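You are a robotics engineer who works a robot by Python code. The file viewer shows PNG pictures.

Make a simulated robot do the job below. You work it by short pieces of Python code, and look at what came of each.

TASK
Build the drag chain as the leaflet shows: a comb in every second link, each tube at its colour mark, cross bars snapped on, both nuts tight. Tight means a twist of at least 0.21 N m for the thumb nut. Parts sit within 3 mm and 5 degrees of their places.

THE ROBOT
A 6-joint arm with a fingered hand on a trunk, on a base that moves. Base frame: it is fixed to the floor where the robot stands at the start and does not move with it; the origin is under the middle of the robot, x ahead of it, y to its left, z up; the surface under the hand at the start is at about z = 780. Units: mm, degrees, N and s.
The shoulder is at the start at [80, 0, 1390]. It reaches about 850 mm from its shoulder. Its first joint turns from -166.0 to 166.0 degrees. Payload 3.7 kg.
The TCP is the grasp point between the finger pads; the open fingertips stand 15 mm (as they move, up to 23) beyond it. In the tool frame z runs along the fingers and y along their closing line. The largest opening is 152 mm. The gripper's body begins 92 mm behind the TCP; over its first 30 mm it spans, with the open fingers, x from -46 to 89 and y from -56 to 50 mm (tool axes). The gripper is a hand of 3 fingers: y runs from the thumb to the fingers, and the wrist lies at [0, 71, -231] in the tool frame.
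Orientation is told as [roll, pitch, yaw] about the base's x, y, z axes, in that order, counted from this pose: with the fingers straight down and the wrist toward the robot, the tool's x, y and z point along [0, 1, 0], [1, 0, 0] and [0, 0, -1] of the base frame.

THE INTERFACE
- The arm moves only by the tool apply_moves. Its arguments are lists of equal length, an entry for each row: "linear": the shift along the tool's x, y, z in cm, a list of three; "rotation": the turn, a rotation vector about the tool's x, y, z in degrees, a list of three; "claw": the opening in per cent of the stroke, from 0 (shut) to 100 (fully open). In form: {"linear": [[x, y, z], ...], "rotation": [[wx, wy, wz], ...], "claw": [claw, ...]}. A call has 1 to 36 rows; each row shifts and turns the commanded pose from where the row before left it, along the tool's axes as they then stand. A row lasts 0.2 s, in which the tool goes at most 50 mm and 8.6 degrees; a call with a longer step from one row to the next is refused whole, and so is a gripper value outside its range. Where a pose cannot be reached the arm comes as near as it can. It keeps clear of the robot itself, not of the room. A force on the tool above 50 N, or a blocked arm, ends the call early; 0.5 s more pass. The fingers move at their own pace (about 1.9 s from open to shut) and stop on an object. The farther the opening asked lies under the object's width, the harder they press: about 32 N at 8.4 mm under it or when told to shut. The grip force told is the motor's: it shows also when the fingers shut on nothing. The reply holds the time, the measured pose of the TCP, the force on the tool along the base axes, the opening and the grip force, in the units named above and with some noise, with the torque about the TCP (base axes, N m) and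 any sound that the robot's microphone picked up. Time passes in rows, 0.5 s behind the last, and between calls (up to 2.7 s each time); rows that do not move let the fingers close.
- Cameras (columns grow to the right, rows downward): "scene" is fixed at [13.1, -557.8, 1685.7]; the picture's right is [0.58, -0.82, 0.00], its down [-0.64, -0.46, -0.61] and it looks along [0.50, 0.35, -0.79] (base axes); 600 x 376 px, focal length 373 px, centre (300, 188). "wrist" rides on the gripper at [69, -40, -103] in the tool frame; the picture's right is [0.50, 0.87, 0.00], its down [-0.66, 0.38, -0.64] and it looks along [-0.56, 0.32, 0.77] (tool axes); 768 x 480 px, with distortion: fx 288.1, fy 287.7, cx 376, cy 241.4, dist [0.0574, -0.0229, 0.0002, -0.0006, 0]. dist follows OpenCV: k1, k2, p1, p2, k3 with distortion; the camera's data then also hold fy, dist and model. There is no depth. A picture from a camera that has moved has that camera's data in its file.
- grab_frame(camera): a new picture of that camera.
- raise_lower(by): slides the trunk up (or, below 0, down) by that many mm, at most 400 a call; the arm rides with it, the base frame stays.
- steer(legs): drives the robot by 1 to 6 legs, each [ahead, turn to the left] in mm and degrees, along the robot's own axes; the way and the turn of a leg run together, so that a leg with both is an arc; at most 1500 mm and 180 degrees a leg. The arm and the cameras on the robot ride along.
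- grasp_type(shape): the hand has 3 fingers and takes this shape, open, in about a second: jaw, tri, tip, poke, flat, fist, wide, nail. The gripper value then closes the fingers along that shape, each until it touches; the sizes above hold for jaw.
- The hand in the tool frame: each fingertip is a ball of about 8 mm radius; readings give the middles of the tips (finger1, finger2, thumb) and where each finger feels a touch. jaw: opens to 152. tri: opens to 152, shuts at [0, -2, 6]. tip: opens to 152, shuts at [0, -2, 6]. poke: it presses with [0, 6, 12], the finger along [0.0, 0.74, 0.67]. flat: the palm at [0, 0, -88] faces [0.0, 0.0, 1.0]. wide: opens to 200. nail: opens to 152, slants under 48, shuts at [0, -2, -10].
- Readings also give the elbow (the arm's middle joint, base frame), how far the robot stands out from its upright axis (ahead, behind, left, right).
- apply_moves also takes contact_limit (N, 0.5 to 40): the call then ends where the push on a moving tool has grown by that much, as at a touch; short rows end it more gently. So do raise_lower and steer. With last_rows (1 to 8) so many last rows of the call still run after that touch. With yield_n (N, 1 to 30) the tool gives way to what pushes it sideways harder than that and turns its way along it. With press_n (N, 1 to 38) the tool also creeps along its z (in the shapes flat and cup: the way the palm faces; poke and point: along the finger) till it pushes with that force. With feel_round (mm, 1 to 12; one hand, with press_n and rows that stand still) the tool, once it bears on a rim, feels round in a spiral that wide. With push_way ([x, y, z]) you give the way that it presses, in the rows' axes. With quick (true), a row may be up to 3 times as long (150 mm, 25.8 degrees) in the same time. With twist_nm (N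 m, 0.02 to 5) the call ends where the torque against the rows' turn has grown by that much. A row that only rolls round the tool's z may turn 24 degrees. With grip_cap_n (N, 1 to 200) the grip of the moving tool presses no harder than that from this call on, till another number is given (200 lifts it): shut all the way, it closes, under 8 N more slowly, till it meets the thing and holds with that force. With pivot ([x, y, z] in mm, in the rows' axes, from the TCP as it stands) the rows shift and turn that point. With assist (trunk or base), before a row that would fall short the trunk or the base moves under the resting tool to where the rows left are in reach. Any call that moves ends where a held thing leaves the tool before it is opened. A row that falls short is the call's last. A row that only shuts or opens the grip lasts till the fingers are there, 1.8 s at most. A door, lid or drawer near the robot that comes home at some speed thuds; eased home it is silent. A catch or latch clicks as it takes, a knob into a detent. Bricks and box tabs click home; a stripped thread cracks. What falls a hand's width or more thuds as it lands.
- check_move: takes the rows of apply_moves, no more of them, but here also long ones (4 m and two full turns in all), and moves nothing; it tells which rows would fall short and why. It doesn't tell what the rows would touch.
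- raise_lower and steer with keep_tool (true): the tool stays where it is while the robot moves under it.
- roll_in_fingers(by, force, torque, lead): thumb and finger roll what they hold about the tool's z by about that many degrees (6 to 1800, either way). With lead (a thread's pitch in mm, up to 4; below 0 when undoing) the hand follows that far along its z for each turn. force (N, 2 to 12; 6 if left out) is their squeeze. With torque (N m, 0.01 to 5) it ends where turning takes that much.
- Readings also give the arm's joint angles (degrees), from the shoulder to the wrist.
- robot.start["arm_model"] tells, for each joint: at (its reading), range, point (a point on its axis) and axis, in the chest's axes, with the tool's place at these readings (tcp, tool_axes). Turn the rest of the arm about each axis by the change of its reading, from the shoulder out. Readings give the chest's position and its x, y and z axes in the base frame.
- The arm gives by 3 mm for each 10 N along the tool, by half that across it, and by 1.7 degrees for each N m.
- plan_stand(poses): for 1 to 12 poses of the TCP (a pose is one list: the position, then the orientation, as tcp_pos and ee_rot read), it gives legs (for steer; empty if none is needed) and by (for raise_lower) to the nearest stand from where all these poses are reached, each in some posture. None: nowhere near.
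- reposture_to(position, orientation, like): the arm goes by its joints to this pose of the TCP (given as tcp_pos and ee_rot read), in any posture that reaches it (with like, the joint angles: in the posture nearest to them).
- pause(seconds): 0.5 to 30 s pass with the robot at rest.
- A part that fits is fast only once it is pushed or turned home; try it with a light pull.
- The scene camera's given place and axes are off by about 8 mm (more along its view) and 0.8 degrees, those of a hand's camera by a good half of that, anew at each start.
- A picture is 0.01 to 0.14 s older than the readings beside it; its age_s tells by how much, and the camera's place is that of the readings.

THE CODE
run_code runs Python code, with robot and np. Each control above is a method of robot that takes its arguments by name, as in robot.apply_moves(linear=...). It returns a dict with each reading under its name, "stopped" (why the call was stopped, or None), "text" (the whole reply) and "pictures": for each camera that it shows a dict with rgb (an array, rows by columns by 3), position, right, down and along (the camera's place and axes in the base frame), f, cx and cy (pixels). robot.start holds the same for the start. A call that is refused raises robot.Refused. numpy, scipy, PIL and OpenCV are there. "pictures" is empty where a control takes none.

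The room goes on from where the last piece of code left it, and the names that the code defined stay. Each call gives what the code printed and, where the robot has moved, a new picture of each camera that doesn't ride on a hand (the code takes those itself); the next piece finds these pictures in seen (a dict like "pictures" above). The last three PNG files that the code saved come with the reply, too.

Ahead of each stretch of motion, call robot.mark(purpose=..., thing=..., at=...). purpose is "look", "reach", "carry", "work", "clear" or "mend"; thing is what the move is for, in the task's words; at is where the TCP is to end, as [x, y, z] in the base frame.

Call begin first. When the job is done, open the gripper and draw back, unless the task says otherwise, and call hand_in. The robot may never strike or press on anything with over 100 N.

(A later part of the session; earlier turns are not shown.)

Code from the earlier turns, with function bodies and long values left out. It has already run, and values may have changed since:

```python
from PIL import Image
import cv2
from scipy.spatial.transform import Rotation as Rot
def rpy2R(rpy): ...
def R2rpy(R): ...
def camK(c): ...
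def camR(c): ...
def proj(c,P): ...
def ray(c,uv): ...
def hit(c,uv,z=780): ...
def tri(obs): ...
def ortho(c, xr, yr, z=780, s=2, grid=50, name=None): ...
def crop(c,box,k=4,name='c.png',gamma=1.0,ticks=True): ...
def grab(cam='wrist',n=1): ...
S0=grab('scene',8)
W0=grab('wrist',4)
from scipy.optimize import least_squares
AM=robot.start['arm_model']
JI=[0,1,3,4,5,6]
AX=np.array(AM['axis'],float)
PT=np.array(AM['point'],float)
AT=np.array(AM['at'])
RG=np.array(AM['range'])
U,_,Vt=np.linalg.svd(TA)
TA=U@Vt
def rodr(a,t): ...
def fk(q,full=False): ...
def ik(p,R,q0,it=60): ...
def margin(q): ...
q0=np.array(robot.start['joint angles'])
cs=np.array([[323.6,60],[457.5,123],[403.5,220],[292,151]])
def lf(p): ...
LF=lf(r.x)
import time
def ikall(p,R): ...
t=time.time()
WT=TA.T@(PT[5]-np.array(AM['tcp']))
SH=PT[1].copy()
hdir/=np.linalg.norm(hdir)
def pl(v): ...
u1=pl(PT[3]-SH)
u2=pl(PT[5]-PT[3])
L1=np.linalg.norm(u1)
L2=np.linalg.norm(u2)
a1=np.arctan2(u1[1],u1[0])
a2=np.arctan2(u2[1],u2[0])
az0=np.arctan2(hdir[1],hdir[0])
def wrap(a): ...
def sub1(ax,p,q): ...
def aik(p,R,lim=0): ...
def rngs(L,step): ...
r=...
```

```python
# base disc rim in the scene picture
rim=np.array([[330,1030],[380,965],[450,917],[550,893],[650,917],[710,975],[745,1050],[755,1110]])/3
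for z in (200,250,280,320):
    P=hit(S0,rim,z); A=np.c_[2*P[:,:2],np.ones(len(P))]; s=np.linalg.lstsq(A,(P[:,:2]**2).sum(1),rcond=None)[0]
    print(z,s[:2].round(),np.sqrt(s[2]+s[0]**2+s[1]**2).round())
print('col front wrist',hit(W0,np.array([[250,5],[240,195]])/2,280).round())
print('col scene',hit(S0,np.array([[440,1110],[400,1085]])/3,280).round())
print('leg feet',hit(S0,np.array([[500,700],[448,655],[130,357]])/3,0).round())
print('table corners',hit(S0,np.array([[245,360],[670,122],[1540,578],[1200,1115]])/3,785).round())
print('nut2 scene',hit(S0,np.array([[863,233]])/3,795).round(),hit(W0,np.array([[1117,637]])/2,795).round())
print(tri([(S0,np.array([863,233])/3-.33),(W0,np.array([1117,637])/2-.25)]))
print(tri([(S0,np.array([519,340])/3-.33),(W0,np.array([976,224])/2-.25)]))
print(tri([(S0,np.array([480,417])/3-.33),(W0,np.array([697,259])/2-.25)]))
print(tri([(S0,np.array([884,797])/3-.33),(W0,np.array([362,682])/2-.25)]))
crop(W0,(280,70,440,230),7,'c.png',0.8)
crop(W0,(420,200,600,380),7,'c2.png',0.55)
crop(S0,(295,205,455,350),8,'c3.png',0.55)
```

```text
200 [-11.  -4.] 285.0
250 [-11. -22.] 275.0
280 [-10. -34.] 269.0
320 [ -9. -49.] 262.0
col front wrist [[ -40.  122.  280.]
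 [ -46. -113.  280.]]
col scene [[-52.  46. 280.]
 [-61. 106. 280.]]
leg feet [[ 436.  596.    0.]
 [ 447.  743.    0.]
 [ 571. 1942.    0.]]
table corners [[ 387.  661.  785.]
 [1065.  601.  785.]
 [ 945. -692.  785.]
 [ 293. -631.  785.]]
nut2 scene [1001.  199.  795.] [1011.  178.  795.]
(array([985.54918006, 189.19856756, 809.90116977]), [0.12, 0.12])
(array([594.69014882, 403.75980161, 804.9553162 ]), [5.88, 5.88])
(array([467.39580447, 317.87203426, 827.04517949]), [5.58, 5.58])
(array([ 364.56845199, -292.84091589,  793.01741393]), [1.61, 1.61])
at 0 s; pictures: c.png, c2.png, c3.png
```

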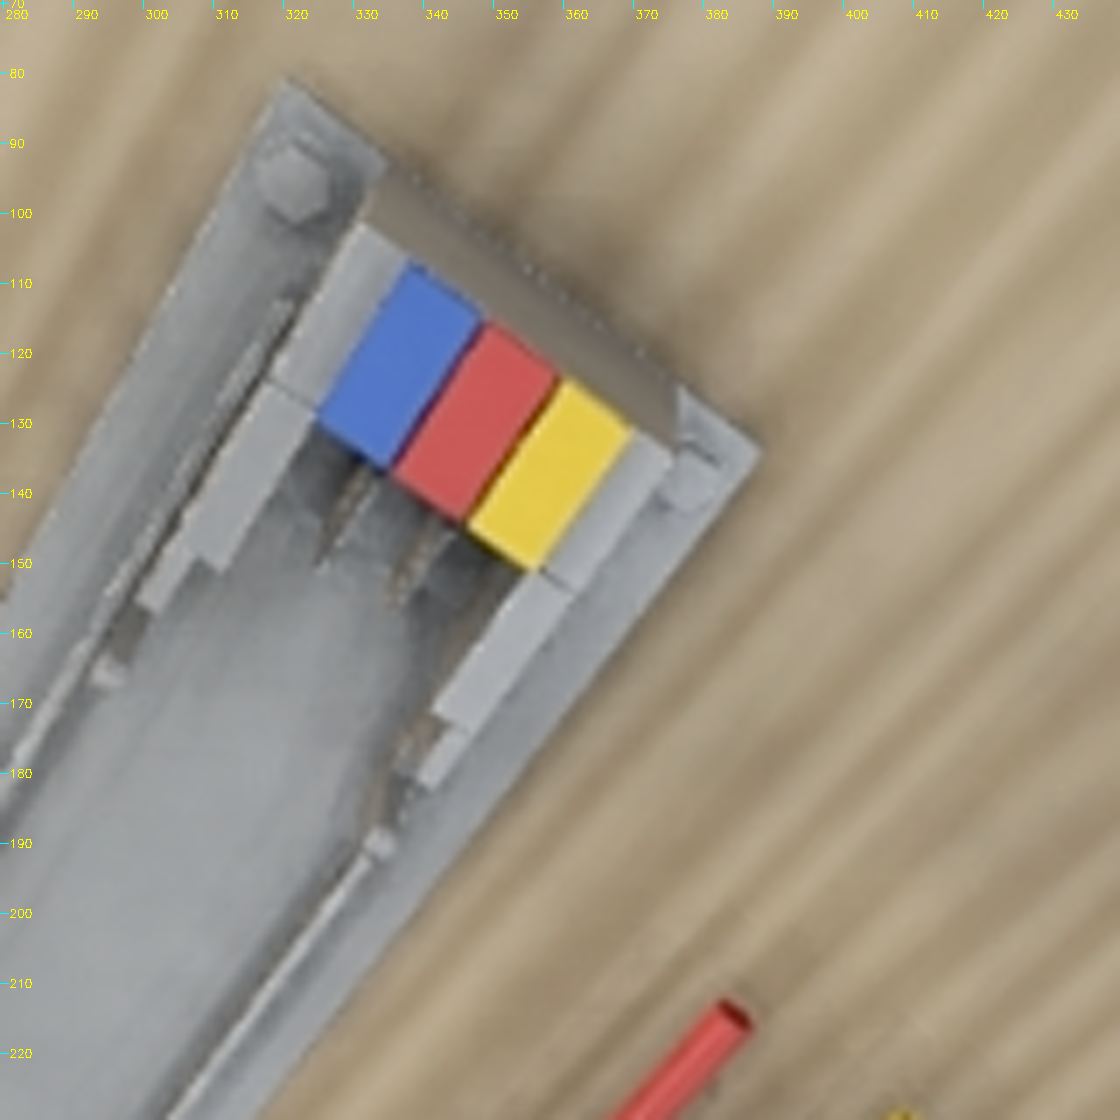

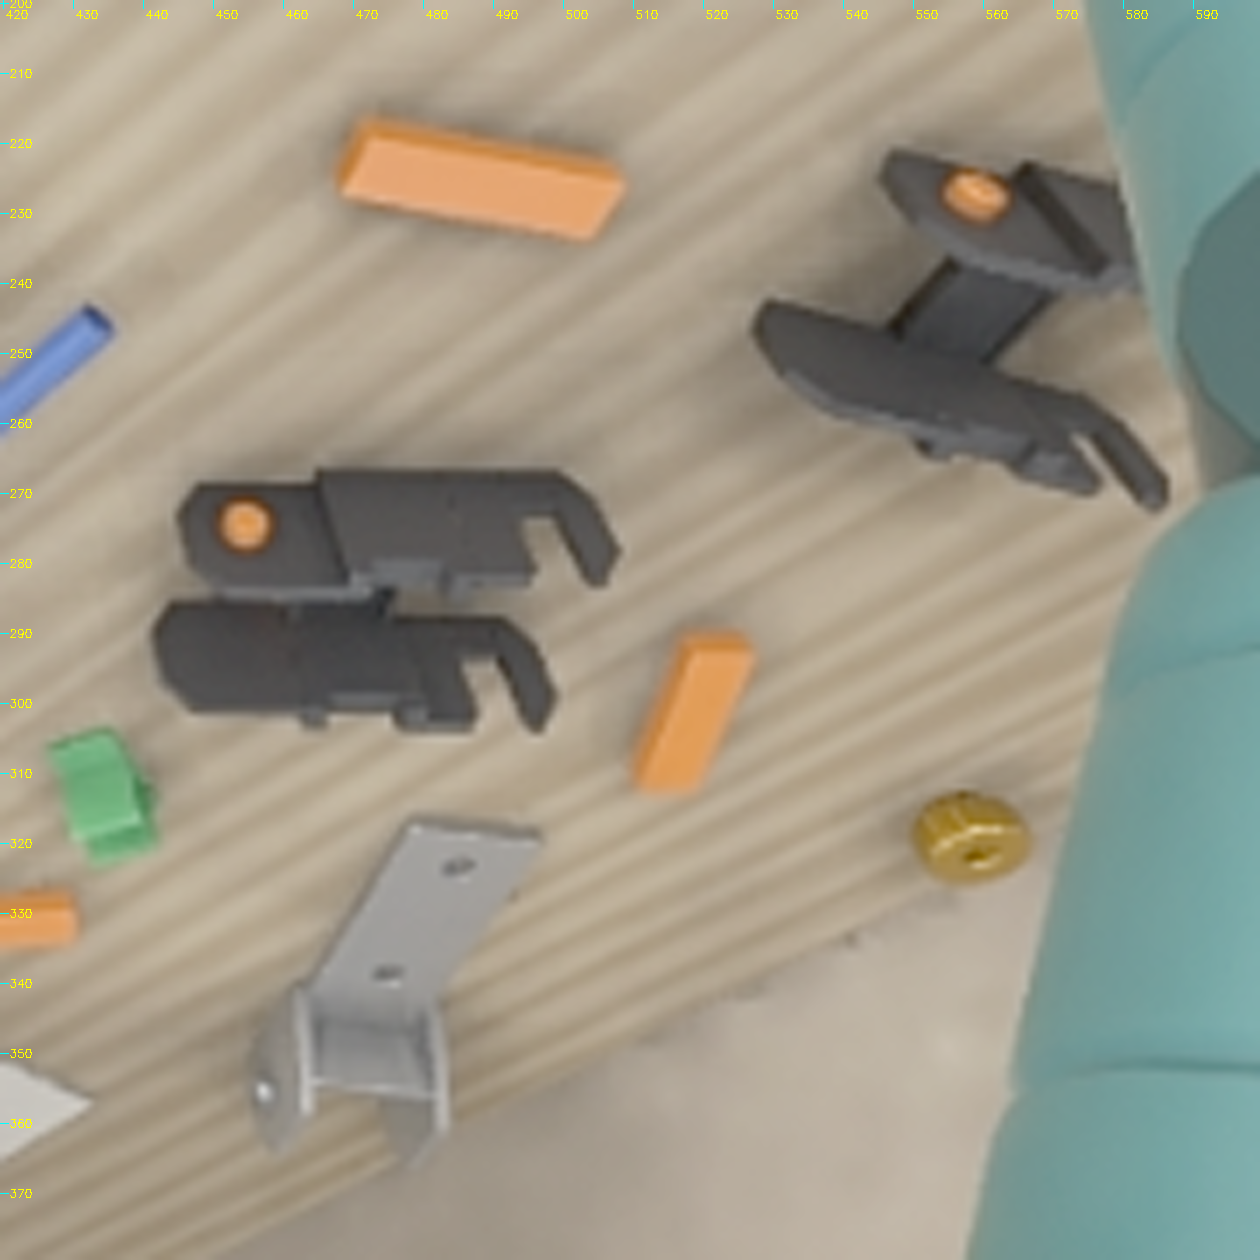

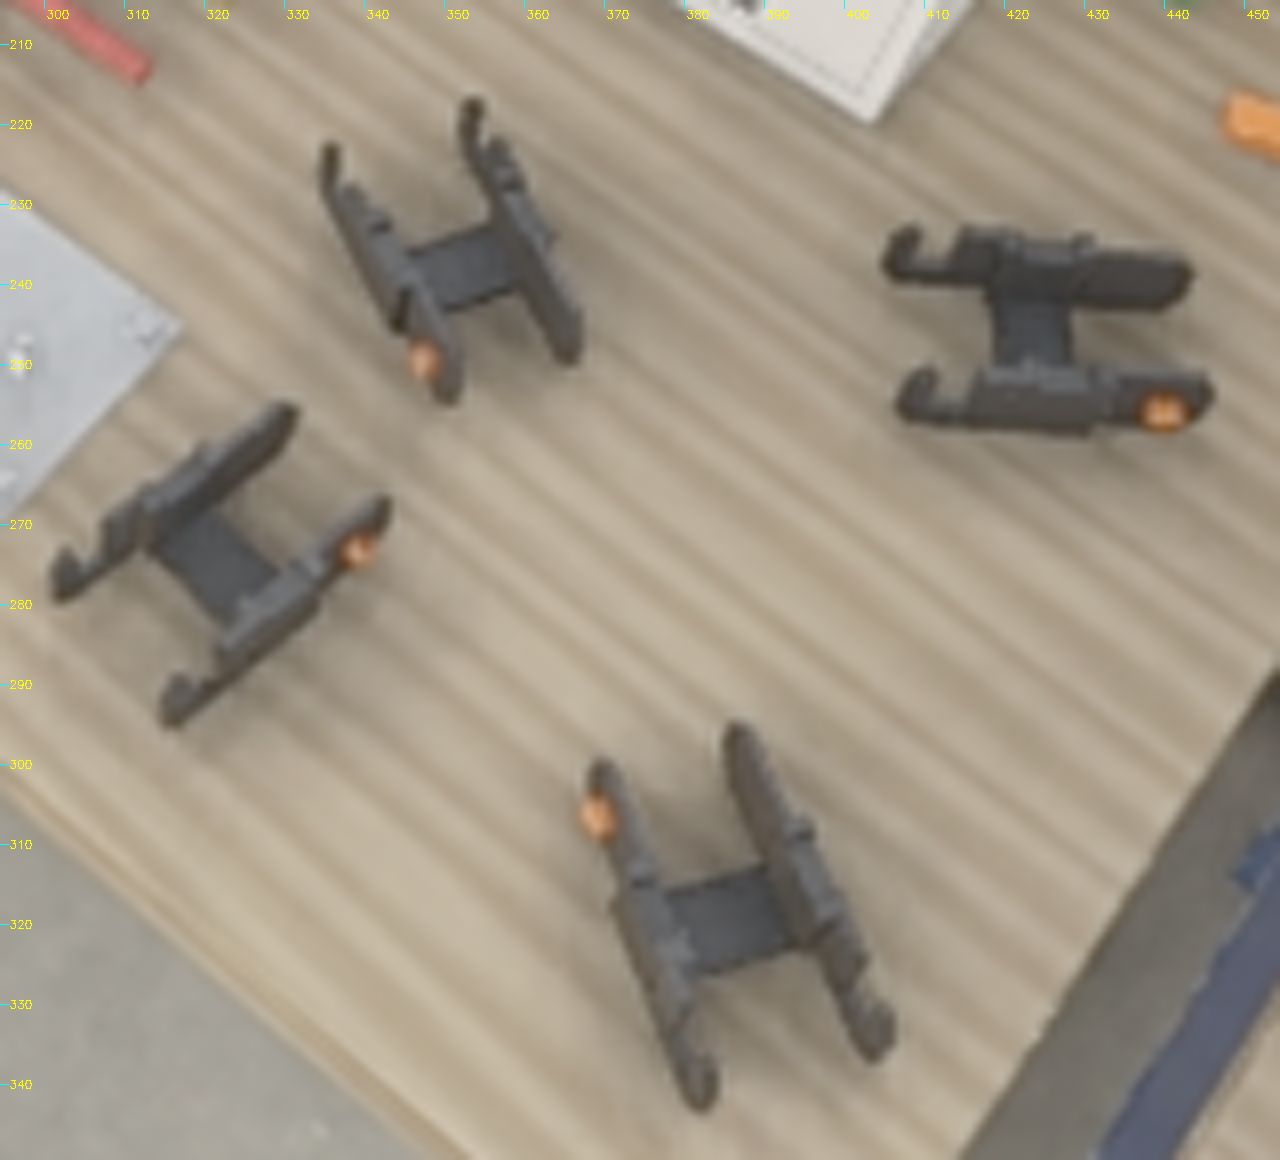

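```python
CAMP=np.array([69,-40,-103.]); 
Rs=rpy2R(robot.start['ee_rot'])
print(Rs.T@(W0['position']-np.array(robot.start['tcp_pos'])), camR(W0)@Rs)
CAMR=camR(W0)@Rs; U,_,Vt=np.linalg.svd(CAMR); CAMR=U@Vt
def simcam(p,R):
    c=dict(W0); c['position']=p+R@CAMP; M=CAMR@R.T; c['right'],c['down'],c['along']=M; return c
mask=np.ones((480,768),np.uint8)
for poly in ([[130,100],[195,120],[165,300],[197,480],[15,480],[22,230],[85,130]],[[548,120],[620,100],[715,230],[715,480],[540,480],[580,250]],[[352,322],[393,322],[402,480],[342,480]]):
    cv2.fillPoly(mask,[np.array(poly)],0)
uL=(LF[1]-LF[0])/np.linalg.norm(LF[1]-LF[0]); vL=(LF[3]-LF[0])/np.linalg.norm(LF[3]-LF[0]); nL=np.cross(vL,uL); print(nL)
G=np.array([LF[0]+uL*a+vL*b for a in np.linspace(15,405,14) for b in np.linspace(45,295,9)])
def quality(p,R,G=G):
    c=simcam(p,R); a=proj(c,G); du=proj(c,G+uL)-a; dv=proj(c,G+vL)-a
    J=np.stack([du,dv],-1); sv=np.linalg.svd(J,compute_uv=False)[:,1]
    ok=(a[:,0]>2)&(a[:,0]<765)&(a[:,1]>2)&(a[:,1]<477)
    ii=np.clip(a,0,[767,479]).astype(int); ok&=mask[ii[:,1],ii[:,0]]>0
    return sv*ok
rng=np.random.default_rng(0); best=[]
cen=G.mean(0)
for i in range(30000):
    z=-nL+rng.normal(0,0.45,3); z/=np.linalg.norm(z)
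    x=np.cross(z,rng.normal(size=3)); x/=np.linalg.norm(x); R=np.c_[x,np.cross(z,x),z]
    p=cen+nL*rng.uniform(70,220)+uL*rng.uniform(-150,150)+vL*rng.uniform(-150,150)
    if p[2]<930: continue
    tips=p+np.array([[73,42,14],[-73,42,14],[0,-84,14],[69,-40,-103]])@R.T
    if ((tips-cen)@nL).min()<45 or tips[:,2].min()<880: continue
    qy=quality(p,R); sc=np.minimum(qy,1.3).mean()+0.5*(qy>0).mean()
    if sc<1.25: continue
    s=aik(p-np.array([0,0,1390]),R,4)
    if s: best.append((sc,p,R,s,(qy>0).mean(),np.median(qy)))
best.sort(key=lambda b:-b[0])
for b in best[:15]: print(round(b[0],2),b[1].round(),R2rpy(b[2]).round(),[q.round().tolist() for q in b[3]],round(b[4],2),round(b[5],2))
```

```text
[  70.92408351  -39.77586879 -100.85467089] [[ 5.01200091e-01  8.65302173e-01 -3.84995004e-04]
 [-6.62523979e-01  3.83475597e-01 -6.43414931e-01]
 [-5.56664780e-01  3.22734861e-01  7.65510615e-01]]
[-0.86983116  0.07307598  0.48790743]
1.38 [ 625. -180.  987.] [-23.  54.  85.] [[-5.0, 34.0, 0.0, 48.0, -98.0, -83.0, -67.0]] 0.96 0.91
1.37 [ 611. -296.  952.] [-27.  51. 111.] [[22.0, 16.0, 0.0, 72.0, -105.0, -27.0, -59.0], [22.0, 16.0, 0.0, 72.0, 75.0, 27.0, 121.0]] 0.9 0.97
1.36 [ 628. -268. 1008.] [-19.   1.  72.] [[19.0, 46.0, 0.0, 62.0, -41.0, -88.0, -90.0]] 0.91 0.97
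1.36 [ 612. -280. 1031.] [-11. -17.  59.] [[27.0, 55.0, 0.0, 53.0, -25.0, -100.0, -87.0]] 0.97 0.89
1.35 [ 597. -322.  948.] [-35.  53. 105.] [[26.0, 15.0, 0.0, 68.0, -123.0, -26.0, -37.0], [26.0, 15.0, 0.0, 68.0, 57.0, 26.0, 143.0]] 0.94 0.91
1.35 [ 576. -281.  997.] [-39. -26.  69.] [[34.0, 26.0, 0.0, 92.0, -12.0, -84.0, -83.0]] 0.97 0.87
1.35 [ 621. -275. 1016.] [-15.  57. 122.] [[17.0, 16.0, 0.0, 84.0, -89.0, -30.0, -88.0], [17.0, 16.0, 0.0, 84.0, 91.0, 30.0, 92.0]] 0.94 0.92
1.34 [ 594. -251.  957.] [ -9. -26.  48.] [[29.0, 45.0, 0.0, 57.0, -16.0, -98.0, -75.0]] 0.9 0.98
1.34 [ 622. -278. 1029.] [-21.  18.  82.] [[16.0, 38.0, 0.0, 74.0, -53.0, -79.0, -100.0]] 0.94 0.91
1.34 [ 639. -261. 1034.] [-29.  -4.  65.] [[18.0, 43.0, 0.0, 72.0, -40.0, -92.0, -81.0]] 0.87 1.02
1.34 [ 674. -308. 1005.] [  6.  59. 152.] [[24.0, 25.0, 0.0, 66.0, -135.0, -12.0, -49.0], [24.0, 25.0, 0.0, 66.0, 45.0, 12.0, 131.0]] 0.9 0.94
1.34 [ 589. -180. 1008.] [-41. -10.  50.] [[7.0, 25.0, 0.0, 94.0, -47.0, -102.0, -56.0]] 0.98 0.84
1.34 [ 641. -253.  983.] [-30.  27.  88.] [[12.0, 29.0, 0.0, 73.0, -64.0, -62.0, -86.0]] 0.84 1.05
1.34 [ 621. -241.  958.] [-28. -10.  69.] [[20.0, 35.0, 0.0, 72.0, -32.0, -84.0, -80.0]] 0.86 1.03
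1.33 [ 622. -212. 1021.] [-27. -15.  46.] [[15.0, 40.0, 0.0, 77.0, -35.0, -107.0, -62.0]] 0.92 0.93
at 0 s; pictures: none, as the robot has not moved
```

```python
def search(Gs,n=25000,seed=0):
    rng=np.random.default_rng(seed); cen=Gs.mean(0); best=[]
    def ev(p,rpy):
        R=rpy2R(rpy)
        tips=p+np.array([[73,42,14],[-73,42,14],[0,-84,14],[69,-40,-103],[110,-60,-110]])@R.T
        if ((tips-cen)@nL).min()<40 or tips[:,2].min()<875: return -1
        qy=quality(p,R,Gs); sc=np.minimum(qy,2).mean()+1.5*(qy>0).mean()
        s=[q for q in aik(p-np.array([0,0,1390]),R,6) if q[5]<-30]
        return sc if s else -1
    b=(-1,None,None)
    for i in range(3000):
        if b[0]<0 or i<500: p=cen+nL*rng.uniform(60,200)+rng.normal(0,60,3); rpy=np.array([-25,0,65])+rng.normal(0,15,3)
        else: p=b[1]+rng.normal(0,6,3); rpy=b[2]+rng.normal(0,3,3)
        s=ev(p,rpy)
        if s>b[0]: b=(s,p,rpy)
    qy=quality(b[1],rpy2R(b[2]),Gs)
    print(round(b[0],2),b[1].round(),b[2].round(),aik(b[1]-np.array([0,0,1390]),rpy2R(b[2]))[0].round(),(qy>0).mean(),np.percentile(qy,[10,50,90]).round(2))
    return b
G1=np.array([LF[0]+uL*a+vL*b for a in np.linspace(15,210,8) for b in np.linspace(45,295,9)])
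G2=np.array([LF[0]+uL*a+vL*b for a in np.linspace(210,405,8) for b in np.linspace(45,295,9)])
b1=search(G1);b2=search(G2)
```

```text
2.75 [ 680. -154.  971.] [-25. -14.  57.] [  9.  47.   0.  53. -33. -92. -58.] 0.9861111111111112 [1.17 1.29 1.41]
2.7 [ 645. -376.  976.] [-30. -14.  59.] [ 32.  55.   0.  34. -30. -66. -70.] 1.0 [1.02 1.2  1.38]
at 0 s; pictures: none, as the robot has not moved
```

```python
for i in range(3):
    g=robot.grab_frame(camera='wrist'); c=g['pictures']['wrist']; print(list(g.keys()),c['position'],c['along'])
LAST=robot.start
def upd(r):
    global LAST
    LAST=r; return r
def cur(): return np.array(LAST['tcp_pos'],float),rpy2R(LAST['ee_rot'])
def chest():
    return np.array(LAST['chest position'],float),np.array(LAST['chest axes'],float).T
def toC(p,R,ch=None):
    o,A=ch or chest(); return A.T@(p-o),A.T@R
def frC(p,R,ch=None):
    o,A=ch or chest(); return A@p+o,A@R
def iks(p,R,lim=0,ch=None): return aik(*toC(p,R,ch),lim)
def rv(R): return np.degrees(Rot.from_matrix(R).as_rotvec())
def Rv(v): return Rot.from_rotvec(np.radians(v)).as_matrix()
def resample(dense,vl=40,vr=7.5,ease=True):
    # dense list of (p,R) -> rows at even pace with soft ends
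    d=[0]
    for (a,A),(b,B) in zip(dense[:-1],dense[1:]): d.append(d[-1]+max(np.linalg.norm(b-a)/vl,np.linalg.norm(rv(A.T@B))/vr)+1e-9)
    d=np.array(d); T=d[-1]
    if ease and T>2:
        n=int(np.ceil(T+1)); w=np.ones(n); w[0]=w[-1]=0.5
    else:
        n=max(1,int(np.ceil(T-1e-6))); w=np.ones(n)
    ts=np.cumsum(w)/w.sum()*T; out=[]
    for t in ts:
        i=min(max(np.searchsorted(d,t)-1,0),len(d)-2); f=np.clip((t-d[i])/(d[i+1]-d[i]),0,1)
        (a,A),(b,B)=dense[i],dense[i+1]; out.append((a+(b-a)*f,A@Rv(rv(A.T@B)*f)))
    return out
def lin(a,b,n=20): return [(a[0]+(b[0]-a[0])*f,a[1]@Rv(rv(a[1].T@b[1])*f)) for f in np.linspace(0,1,n+1)]
def jlin(qa,qb,n=40,ch=None): return [frC(*fk(qa+(qb-qa)*f),ch) for f in np.linspace(0,1,n+1)]
def rows(poses,start=None):
    p,R=start or cur(); L=[];Wr=[]
    for b,B in poses:
        L.append((R.T@(b-p)/10).round(4).tolist()); Wr.append(rv(R.T@B).round(4).tolist()); p,R=b,B
    return L,Wr
def brief(r):
    keys=['time_s','tcp_pos','ee_rot','force','ft_torque','opening','grasp_force','joint angles']
    s=' | '.join(f"{k}: {r[k]}" for k in keys if k in r)
    ex={k:v for k,v in r.items() if k not in keys+['text','pictures','shape','fingertips','elbow','trunk travel left (down, up)','robot x, y, heading','stands out','chest position','chest axes'] and v is not None}
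    print(s,ex)
CLAW=100
def run(poses,claw=None,start=None,quiet=False,**kw):
    global CLAW
    L,Wr=rows(poses,start)
    if claw is None: claw=CLAW
    cl=list(claw) if np.ndim(claw) else [claw]*len(L)
    for i in range(0,len(L),36):
        r=upd(robot.apply_moves(linear=L[i:i+36],rotation=Wr[i:i+36],claw=[float(c) for c in cl[i:i+36]],**kw))
        if r['stopped']: break
    CLAW=cl[-1]
    if not quiet:
        brief(r); p,R=cur(); print('   err',(p-poses[-1][0]).round(1),rv(R@poses[-1][1].T).round(2))
    return r
def chk(poses,start=None):
    L,Wr=rows(poses,start)
    if len(L)>36:
        k=int(np.ceil(len(L)/36)); ps=poses[k-1::k]
        if ps[-1] is not poses[-1]: ps=ps+[poses[-1]]
        L,Wr=rows(ps,start)
    r=robot.check_move(linear=L,rotation=Wr,claw=[CLAW]*len(L)); print('check:',r['text']); return r
HP=np.array([[73,42,6,9],[-73,42,6,9],[0,-84,6,9],[55,45,-40,14],[-55,45,-40,14],[0,-65,-40,14],[69,-40,-103,35],[0,0,-120,55],[0,30,-170,55],[0,71,-231,60]],float)
def clr_leaf(poses,HP=HP):
    m=1e9;mz=1e9
    for p,R in poses:
        P=p+HP[:,:3]@R.T; d=P-LF[0]; a=np.clip(d@uL,0,423); b=np.clip(d@vL,0,306)
        m=min(m,(np.linalg.norm(d-np.outer(a,uL)-np.outer(b,vL),axis=1)-HP[:,3]).min()); mz=min(mz,(P[:,2]-HP[:,3]).min())
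    return round(m),round(mz)
V1=(np.array([672.,-150,975]),rpy2R([-25,-14,57])); V2=(np.array([645.,-370,976]),rpy2R([-30,-14,59]))
qa=np.array(LAST['joint angles']); qb=iks(*V1)[0]
path=resample(jlin(qa,qb)); print(len(path),clr_leaf(path))
for p,R in path: print(p.round(),R2rpy(R).round())
chk(path)
```

```text
['stopped', 'text', 'taken', 'pictures'] [ 444.2  426.6 1147.7] [ 0.3214 -0.558  -0.7651]
['stopped', 'text', 'taken', 'pictures'] [ 444.2  426.6 1147.7] [ 0.3214 -0.558  -0.7651]
['stopped', 'text', 'taken', 'pictures'] [ 444.2  426.6 1147.7] [ 0.3214 -0.558  -0.7651]
17 (31, 929)
[ 500.  349. 1041.] [ 1. -2.  1.]
[ 532.  332. 1031.] [ 3. -6.  3.]
[ 563.  311. 1022.] [  4. -10.   5.]
[ 592.  287. 1015.] [  5. -14.   8.]
[ 619.  260. 1009.] [  4. -18.  11.]
[ 642.  231. 1003.] [  3. -21.  14.]
[663. 199. 998.] [  1. -24.  18.]
[680. 165. 994.] [ -1. -27.  23.]
[693. 129. 991.] [ -4. -28.  27.]
[703.  92. 987.] [ -8. -29.  32.]
[708.  55. 985.] [-12. -29.  37.]
[710.  16. 982.] [-15. -28.  42.]
[707. -22. 980.] [-19. -26.  46.]
[701. -59. 978.] [-21. -23.  50.]
[692. -96. 976.] [-23. -20.  53.]
[ 679. -132.  975.] [-25. -16.  56.]
[ 672. -150.  975.] [-25. -14.  57.]
check: every row is in reach
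fingertips at the last pose, as now bent (base frame): [[646.0, -73.0, 949.0], [749.0, -158.0, 1009.0], [631.0, -218.0, 948.0]]
at 0 s; pictures: scene
```

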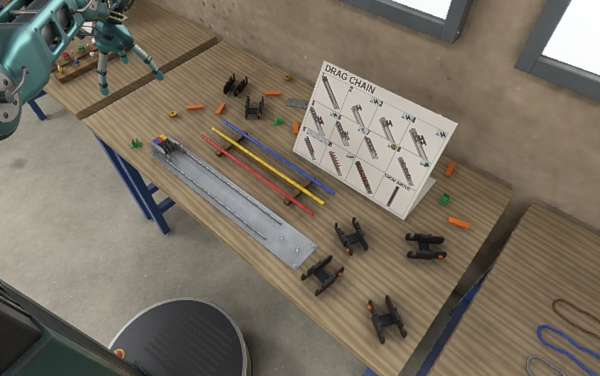

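```python
PICS={}
def snap(name,n=3,show=True,gamma=0.8):
    c=grab('wrist',n); c['tcp']=cur(); c['fingertips']=LAST['fingertips']; PICS[name]=c
    if show:
        a=(255*(c['rgb']/255.)**gamma).astype(np.uint8)
        Image.fromarray(a).resize((1536,960),Image.BICUBIC).save(name+'.png')
    return c
W0['tcp']=cur(); PICS['w0']=W0
robot.mark(purpose='look',thing='leaflet',at=V1[0].tolist())
dense=jlin(qa,qb)
r=run(resample(dense[:21]),100)
c=snap('w1'); p,R=cur(); print(R.T@(c['position']-p))
```

```text
time_s: 1.4 | tcp_pos: [583.8, 293.1, 1015.7] | ee_rot: [4.6, -13.3, 7.2] | force: [-0.7, -0.1, -0.1] | ft_torque: [-0.04, 0.0, -0.01] | opening: 151.9 | grasp_force: 0.0 | joint angles: [-28.0, 68.9, 0.0, 18.9, 13.4, -111.4, 21.0] {'out of reach, approached as far as the arm can': 'row 4 (row 4: the arm is stretched; short by 11.0 mm and 1.0 degrees)', "joints allow a turn about the tool's z of": [150.0, 0.0]}
   err [-102.6  143.6   23.1] [  2.56  15.7  -14.73]
[  69.4280539   -40.15284639 -103.41636359]
at 1 s; pictures: scene, w1.png
```

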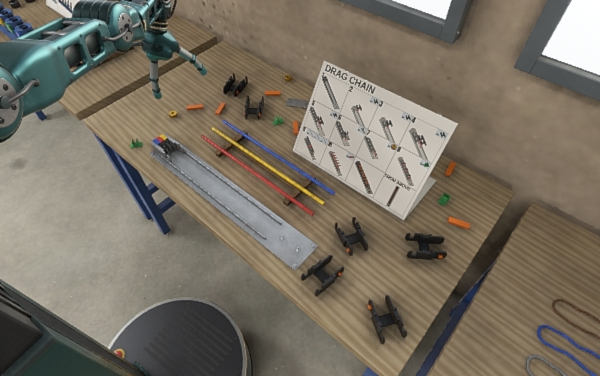

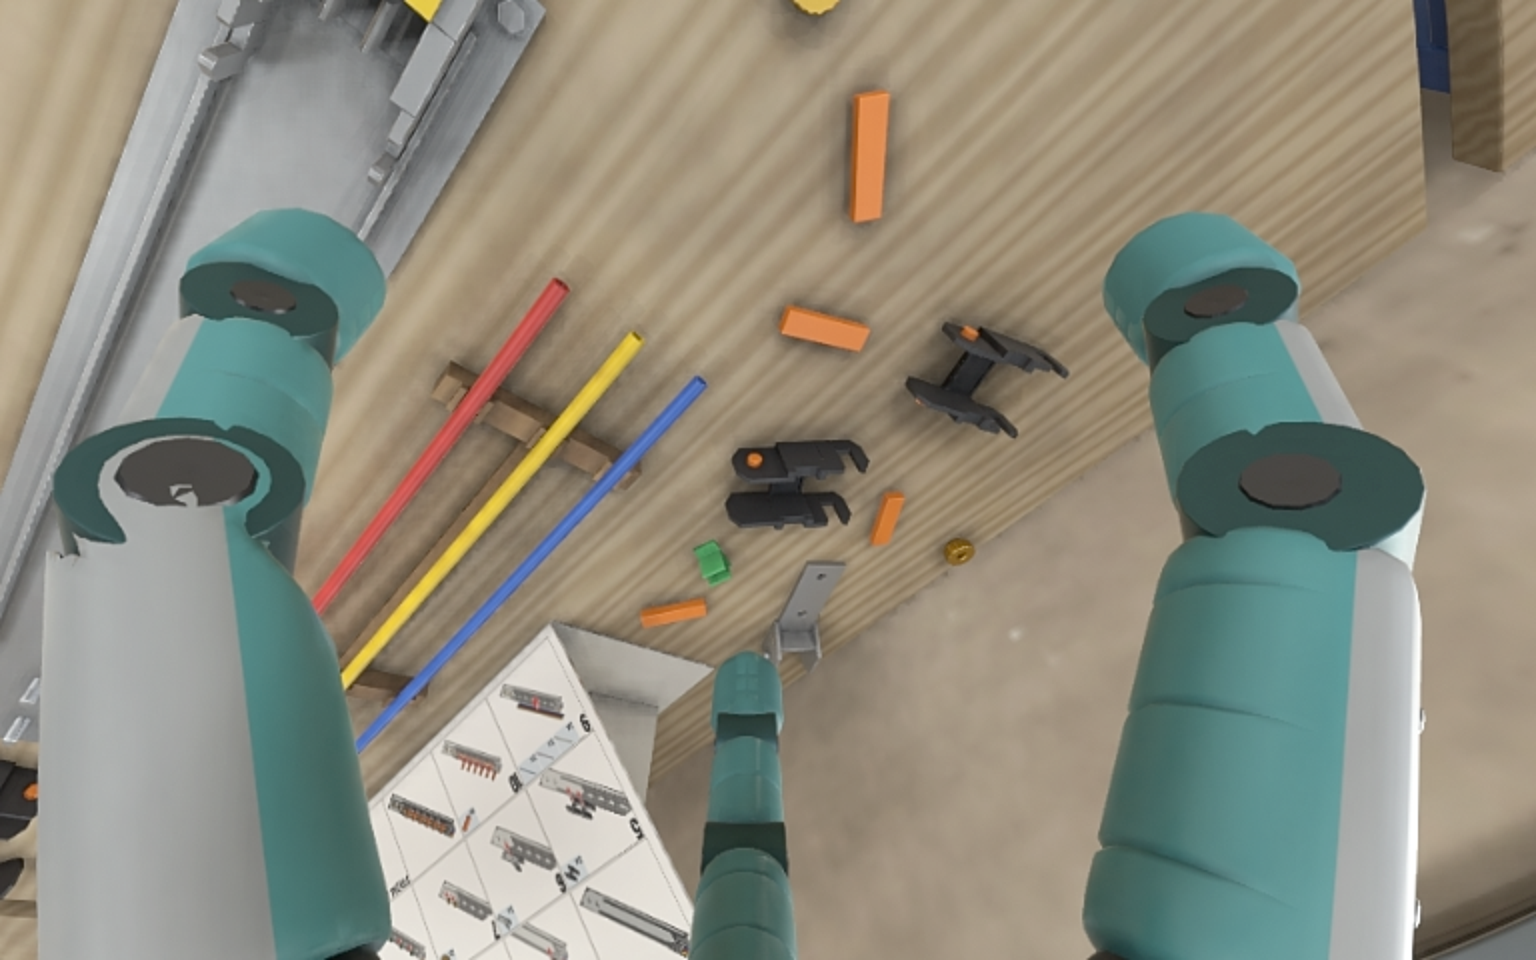

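```python
c=PICS['w1']
print(hit(c,[275.5,311.5],785), LF[3], proj(c,LF).round())
print(r['chest position'],r['trunk travel left (down, up)'])
qa=np.array(LAST['joint angles']); p,R=frC(*fk(qa)); print(p,cur()[0])
qa=min(iks(*cur()),key=lambda q:np.abs(q-qa).max()); print(qa)
V1=(np.array([665.,-150,975]),rpy2R([-25,-14,57])); qb=iks(*V1)[0]
path=resample(jlin(qa,qb)); print(len(path),clr_leaf(path))
k=chk(path)
if 'every row is in reach' in k['text']:
    r=run(path,100); c=snap('w2',4)
```

```text
[704.61520584 -66.91969793 785.        ] [697.48557207 -41.86670405 785.        ] [[377. 492.]
 [228. 567.]
 [175. 411.]
 [278. 302.]]
[0.5, 0.4, 1391.1] [-750.0, 90.0]
[ 584.37308442  293.56870655 1015.86320836] [ 583.8  293.1 1015.7]
[ -27.93722873   67.68256682    0.           21.61022114   13.62438639
 -112.82970692   21.28602057]
14 (37, 929)
check: every row is in reach
fingertips at the last pose, as now bent (base frame): [[636.0, -75.0, 951.0], [739.0, -159.0, 1011.0], [620.0, -219.0, 951.0]]
time_s: 4.7 | tcp_pos: [662.9, -152.5, 976.4] | ee_rot: [-25.0, -13.9, 56.9] | force: [0.2, 0.4, 0.4] | ft_torque: [0.01, 0.0, 0.02] | opening: 151.9 | grasp_force: 0.1 | joint angles: [9.2, 42.2, 0.0, 63.3, -33.6, -96.5, -61.0] {"joints allow a turn about the tool's z of": [240.0, -100.0]}
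   err [-2.1 -2.4  1.4] [-0.08  0.05 -0.1 ]
at 5 s; pictures: scene, w2.png
```

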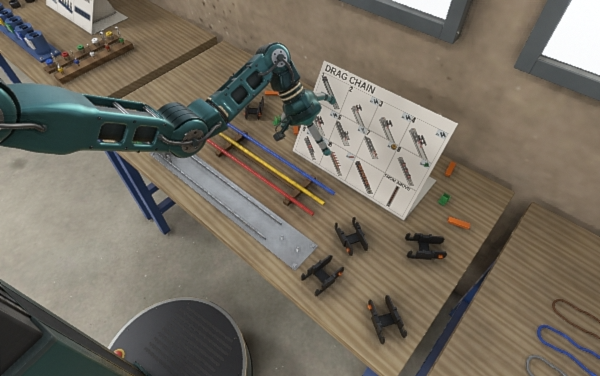

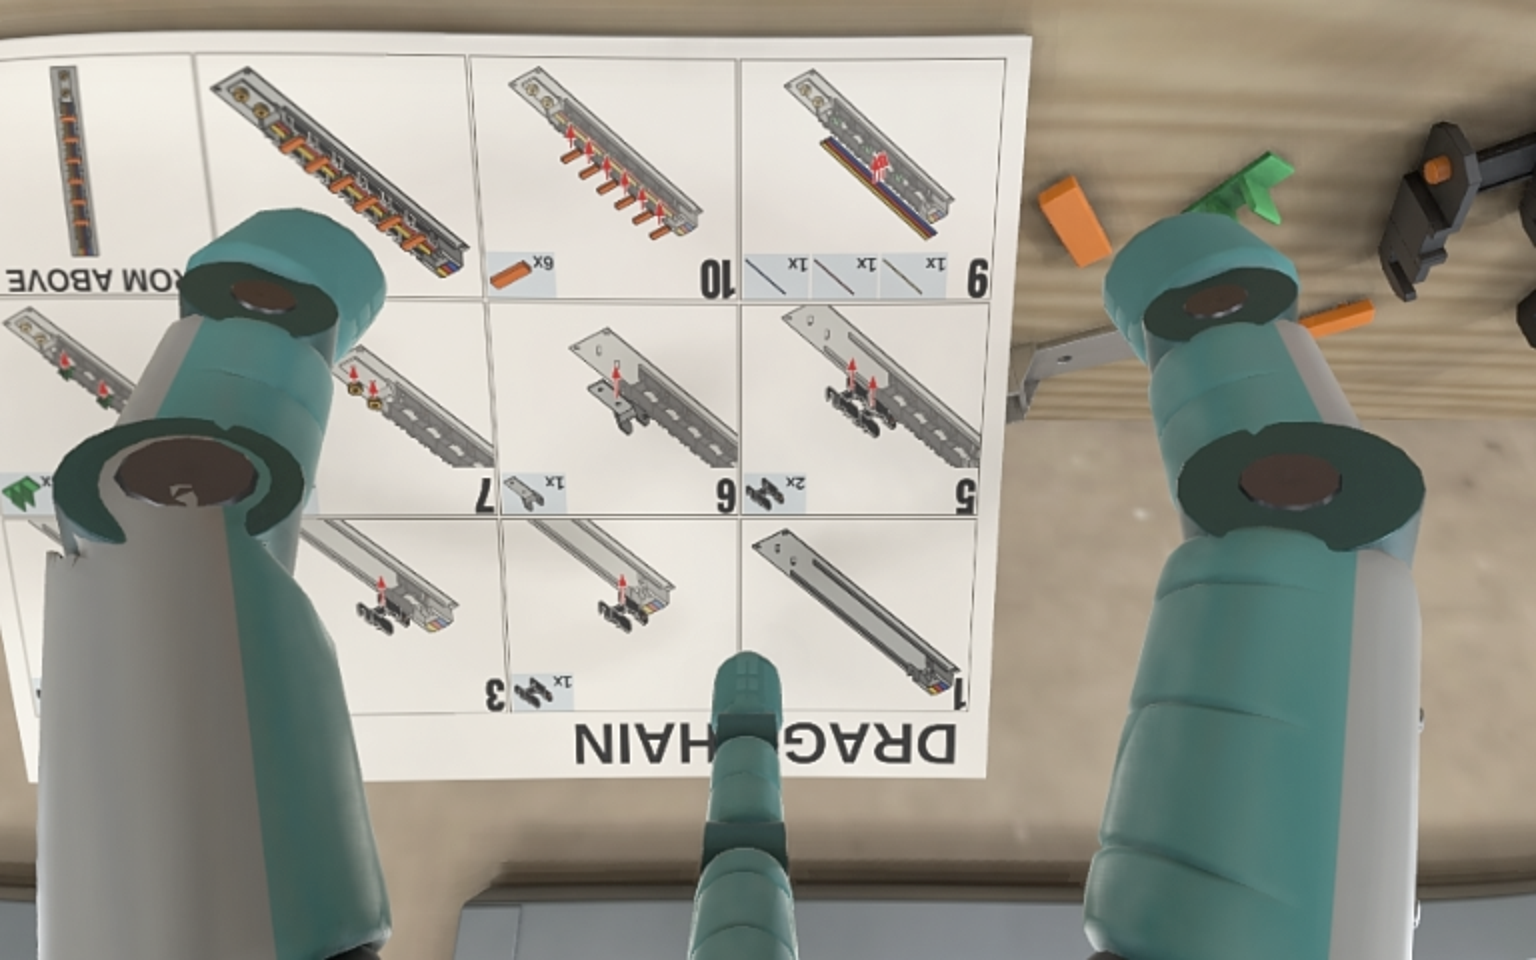

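```python
c=snap('w2',12,show=False)
a=c['rgb'][::-1,::-1]
crop(a,(260,320,520,460),7,'c.png',1.0,False)
crop(a,(260,110,610,335),5,'c2.png',1.0,False)
crop(a,(520,230,768,460),6,'c3.png',1.0,False)
```

```text
at 5 s; pictures: c.png, c2.png, c3.png
```

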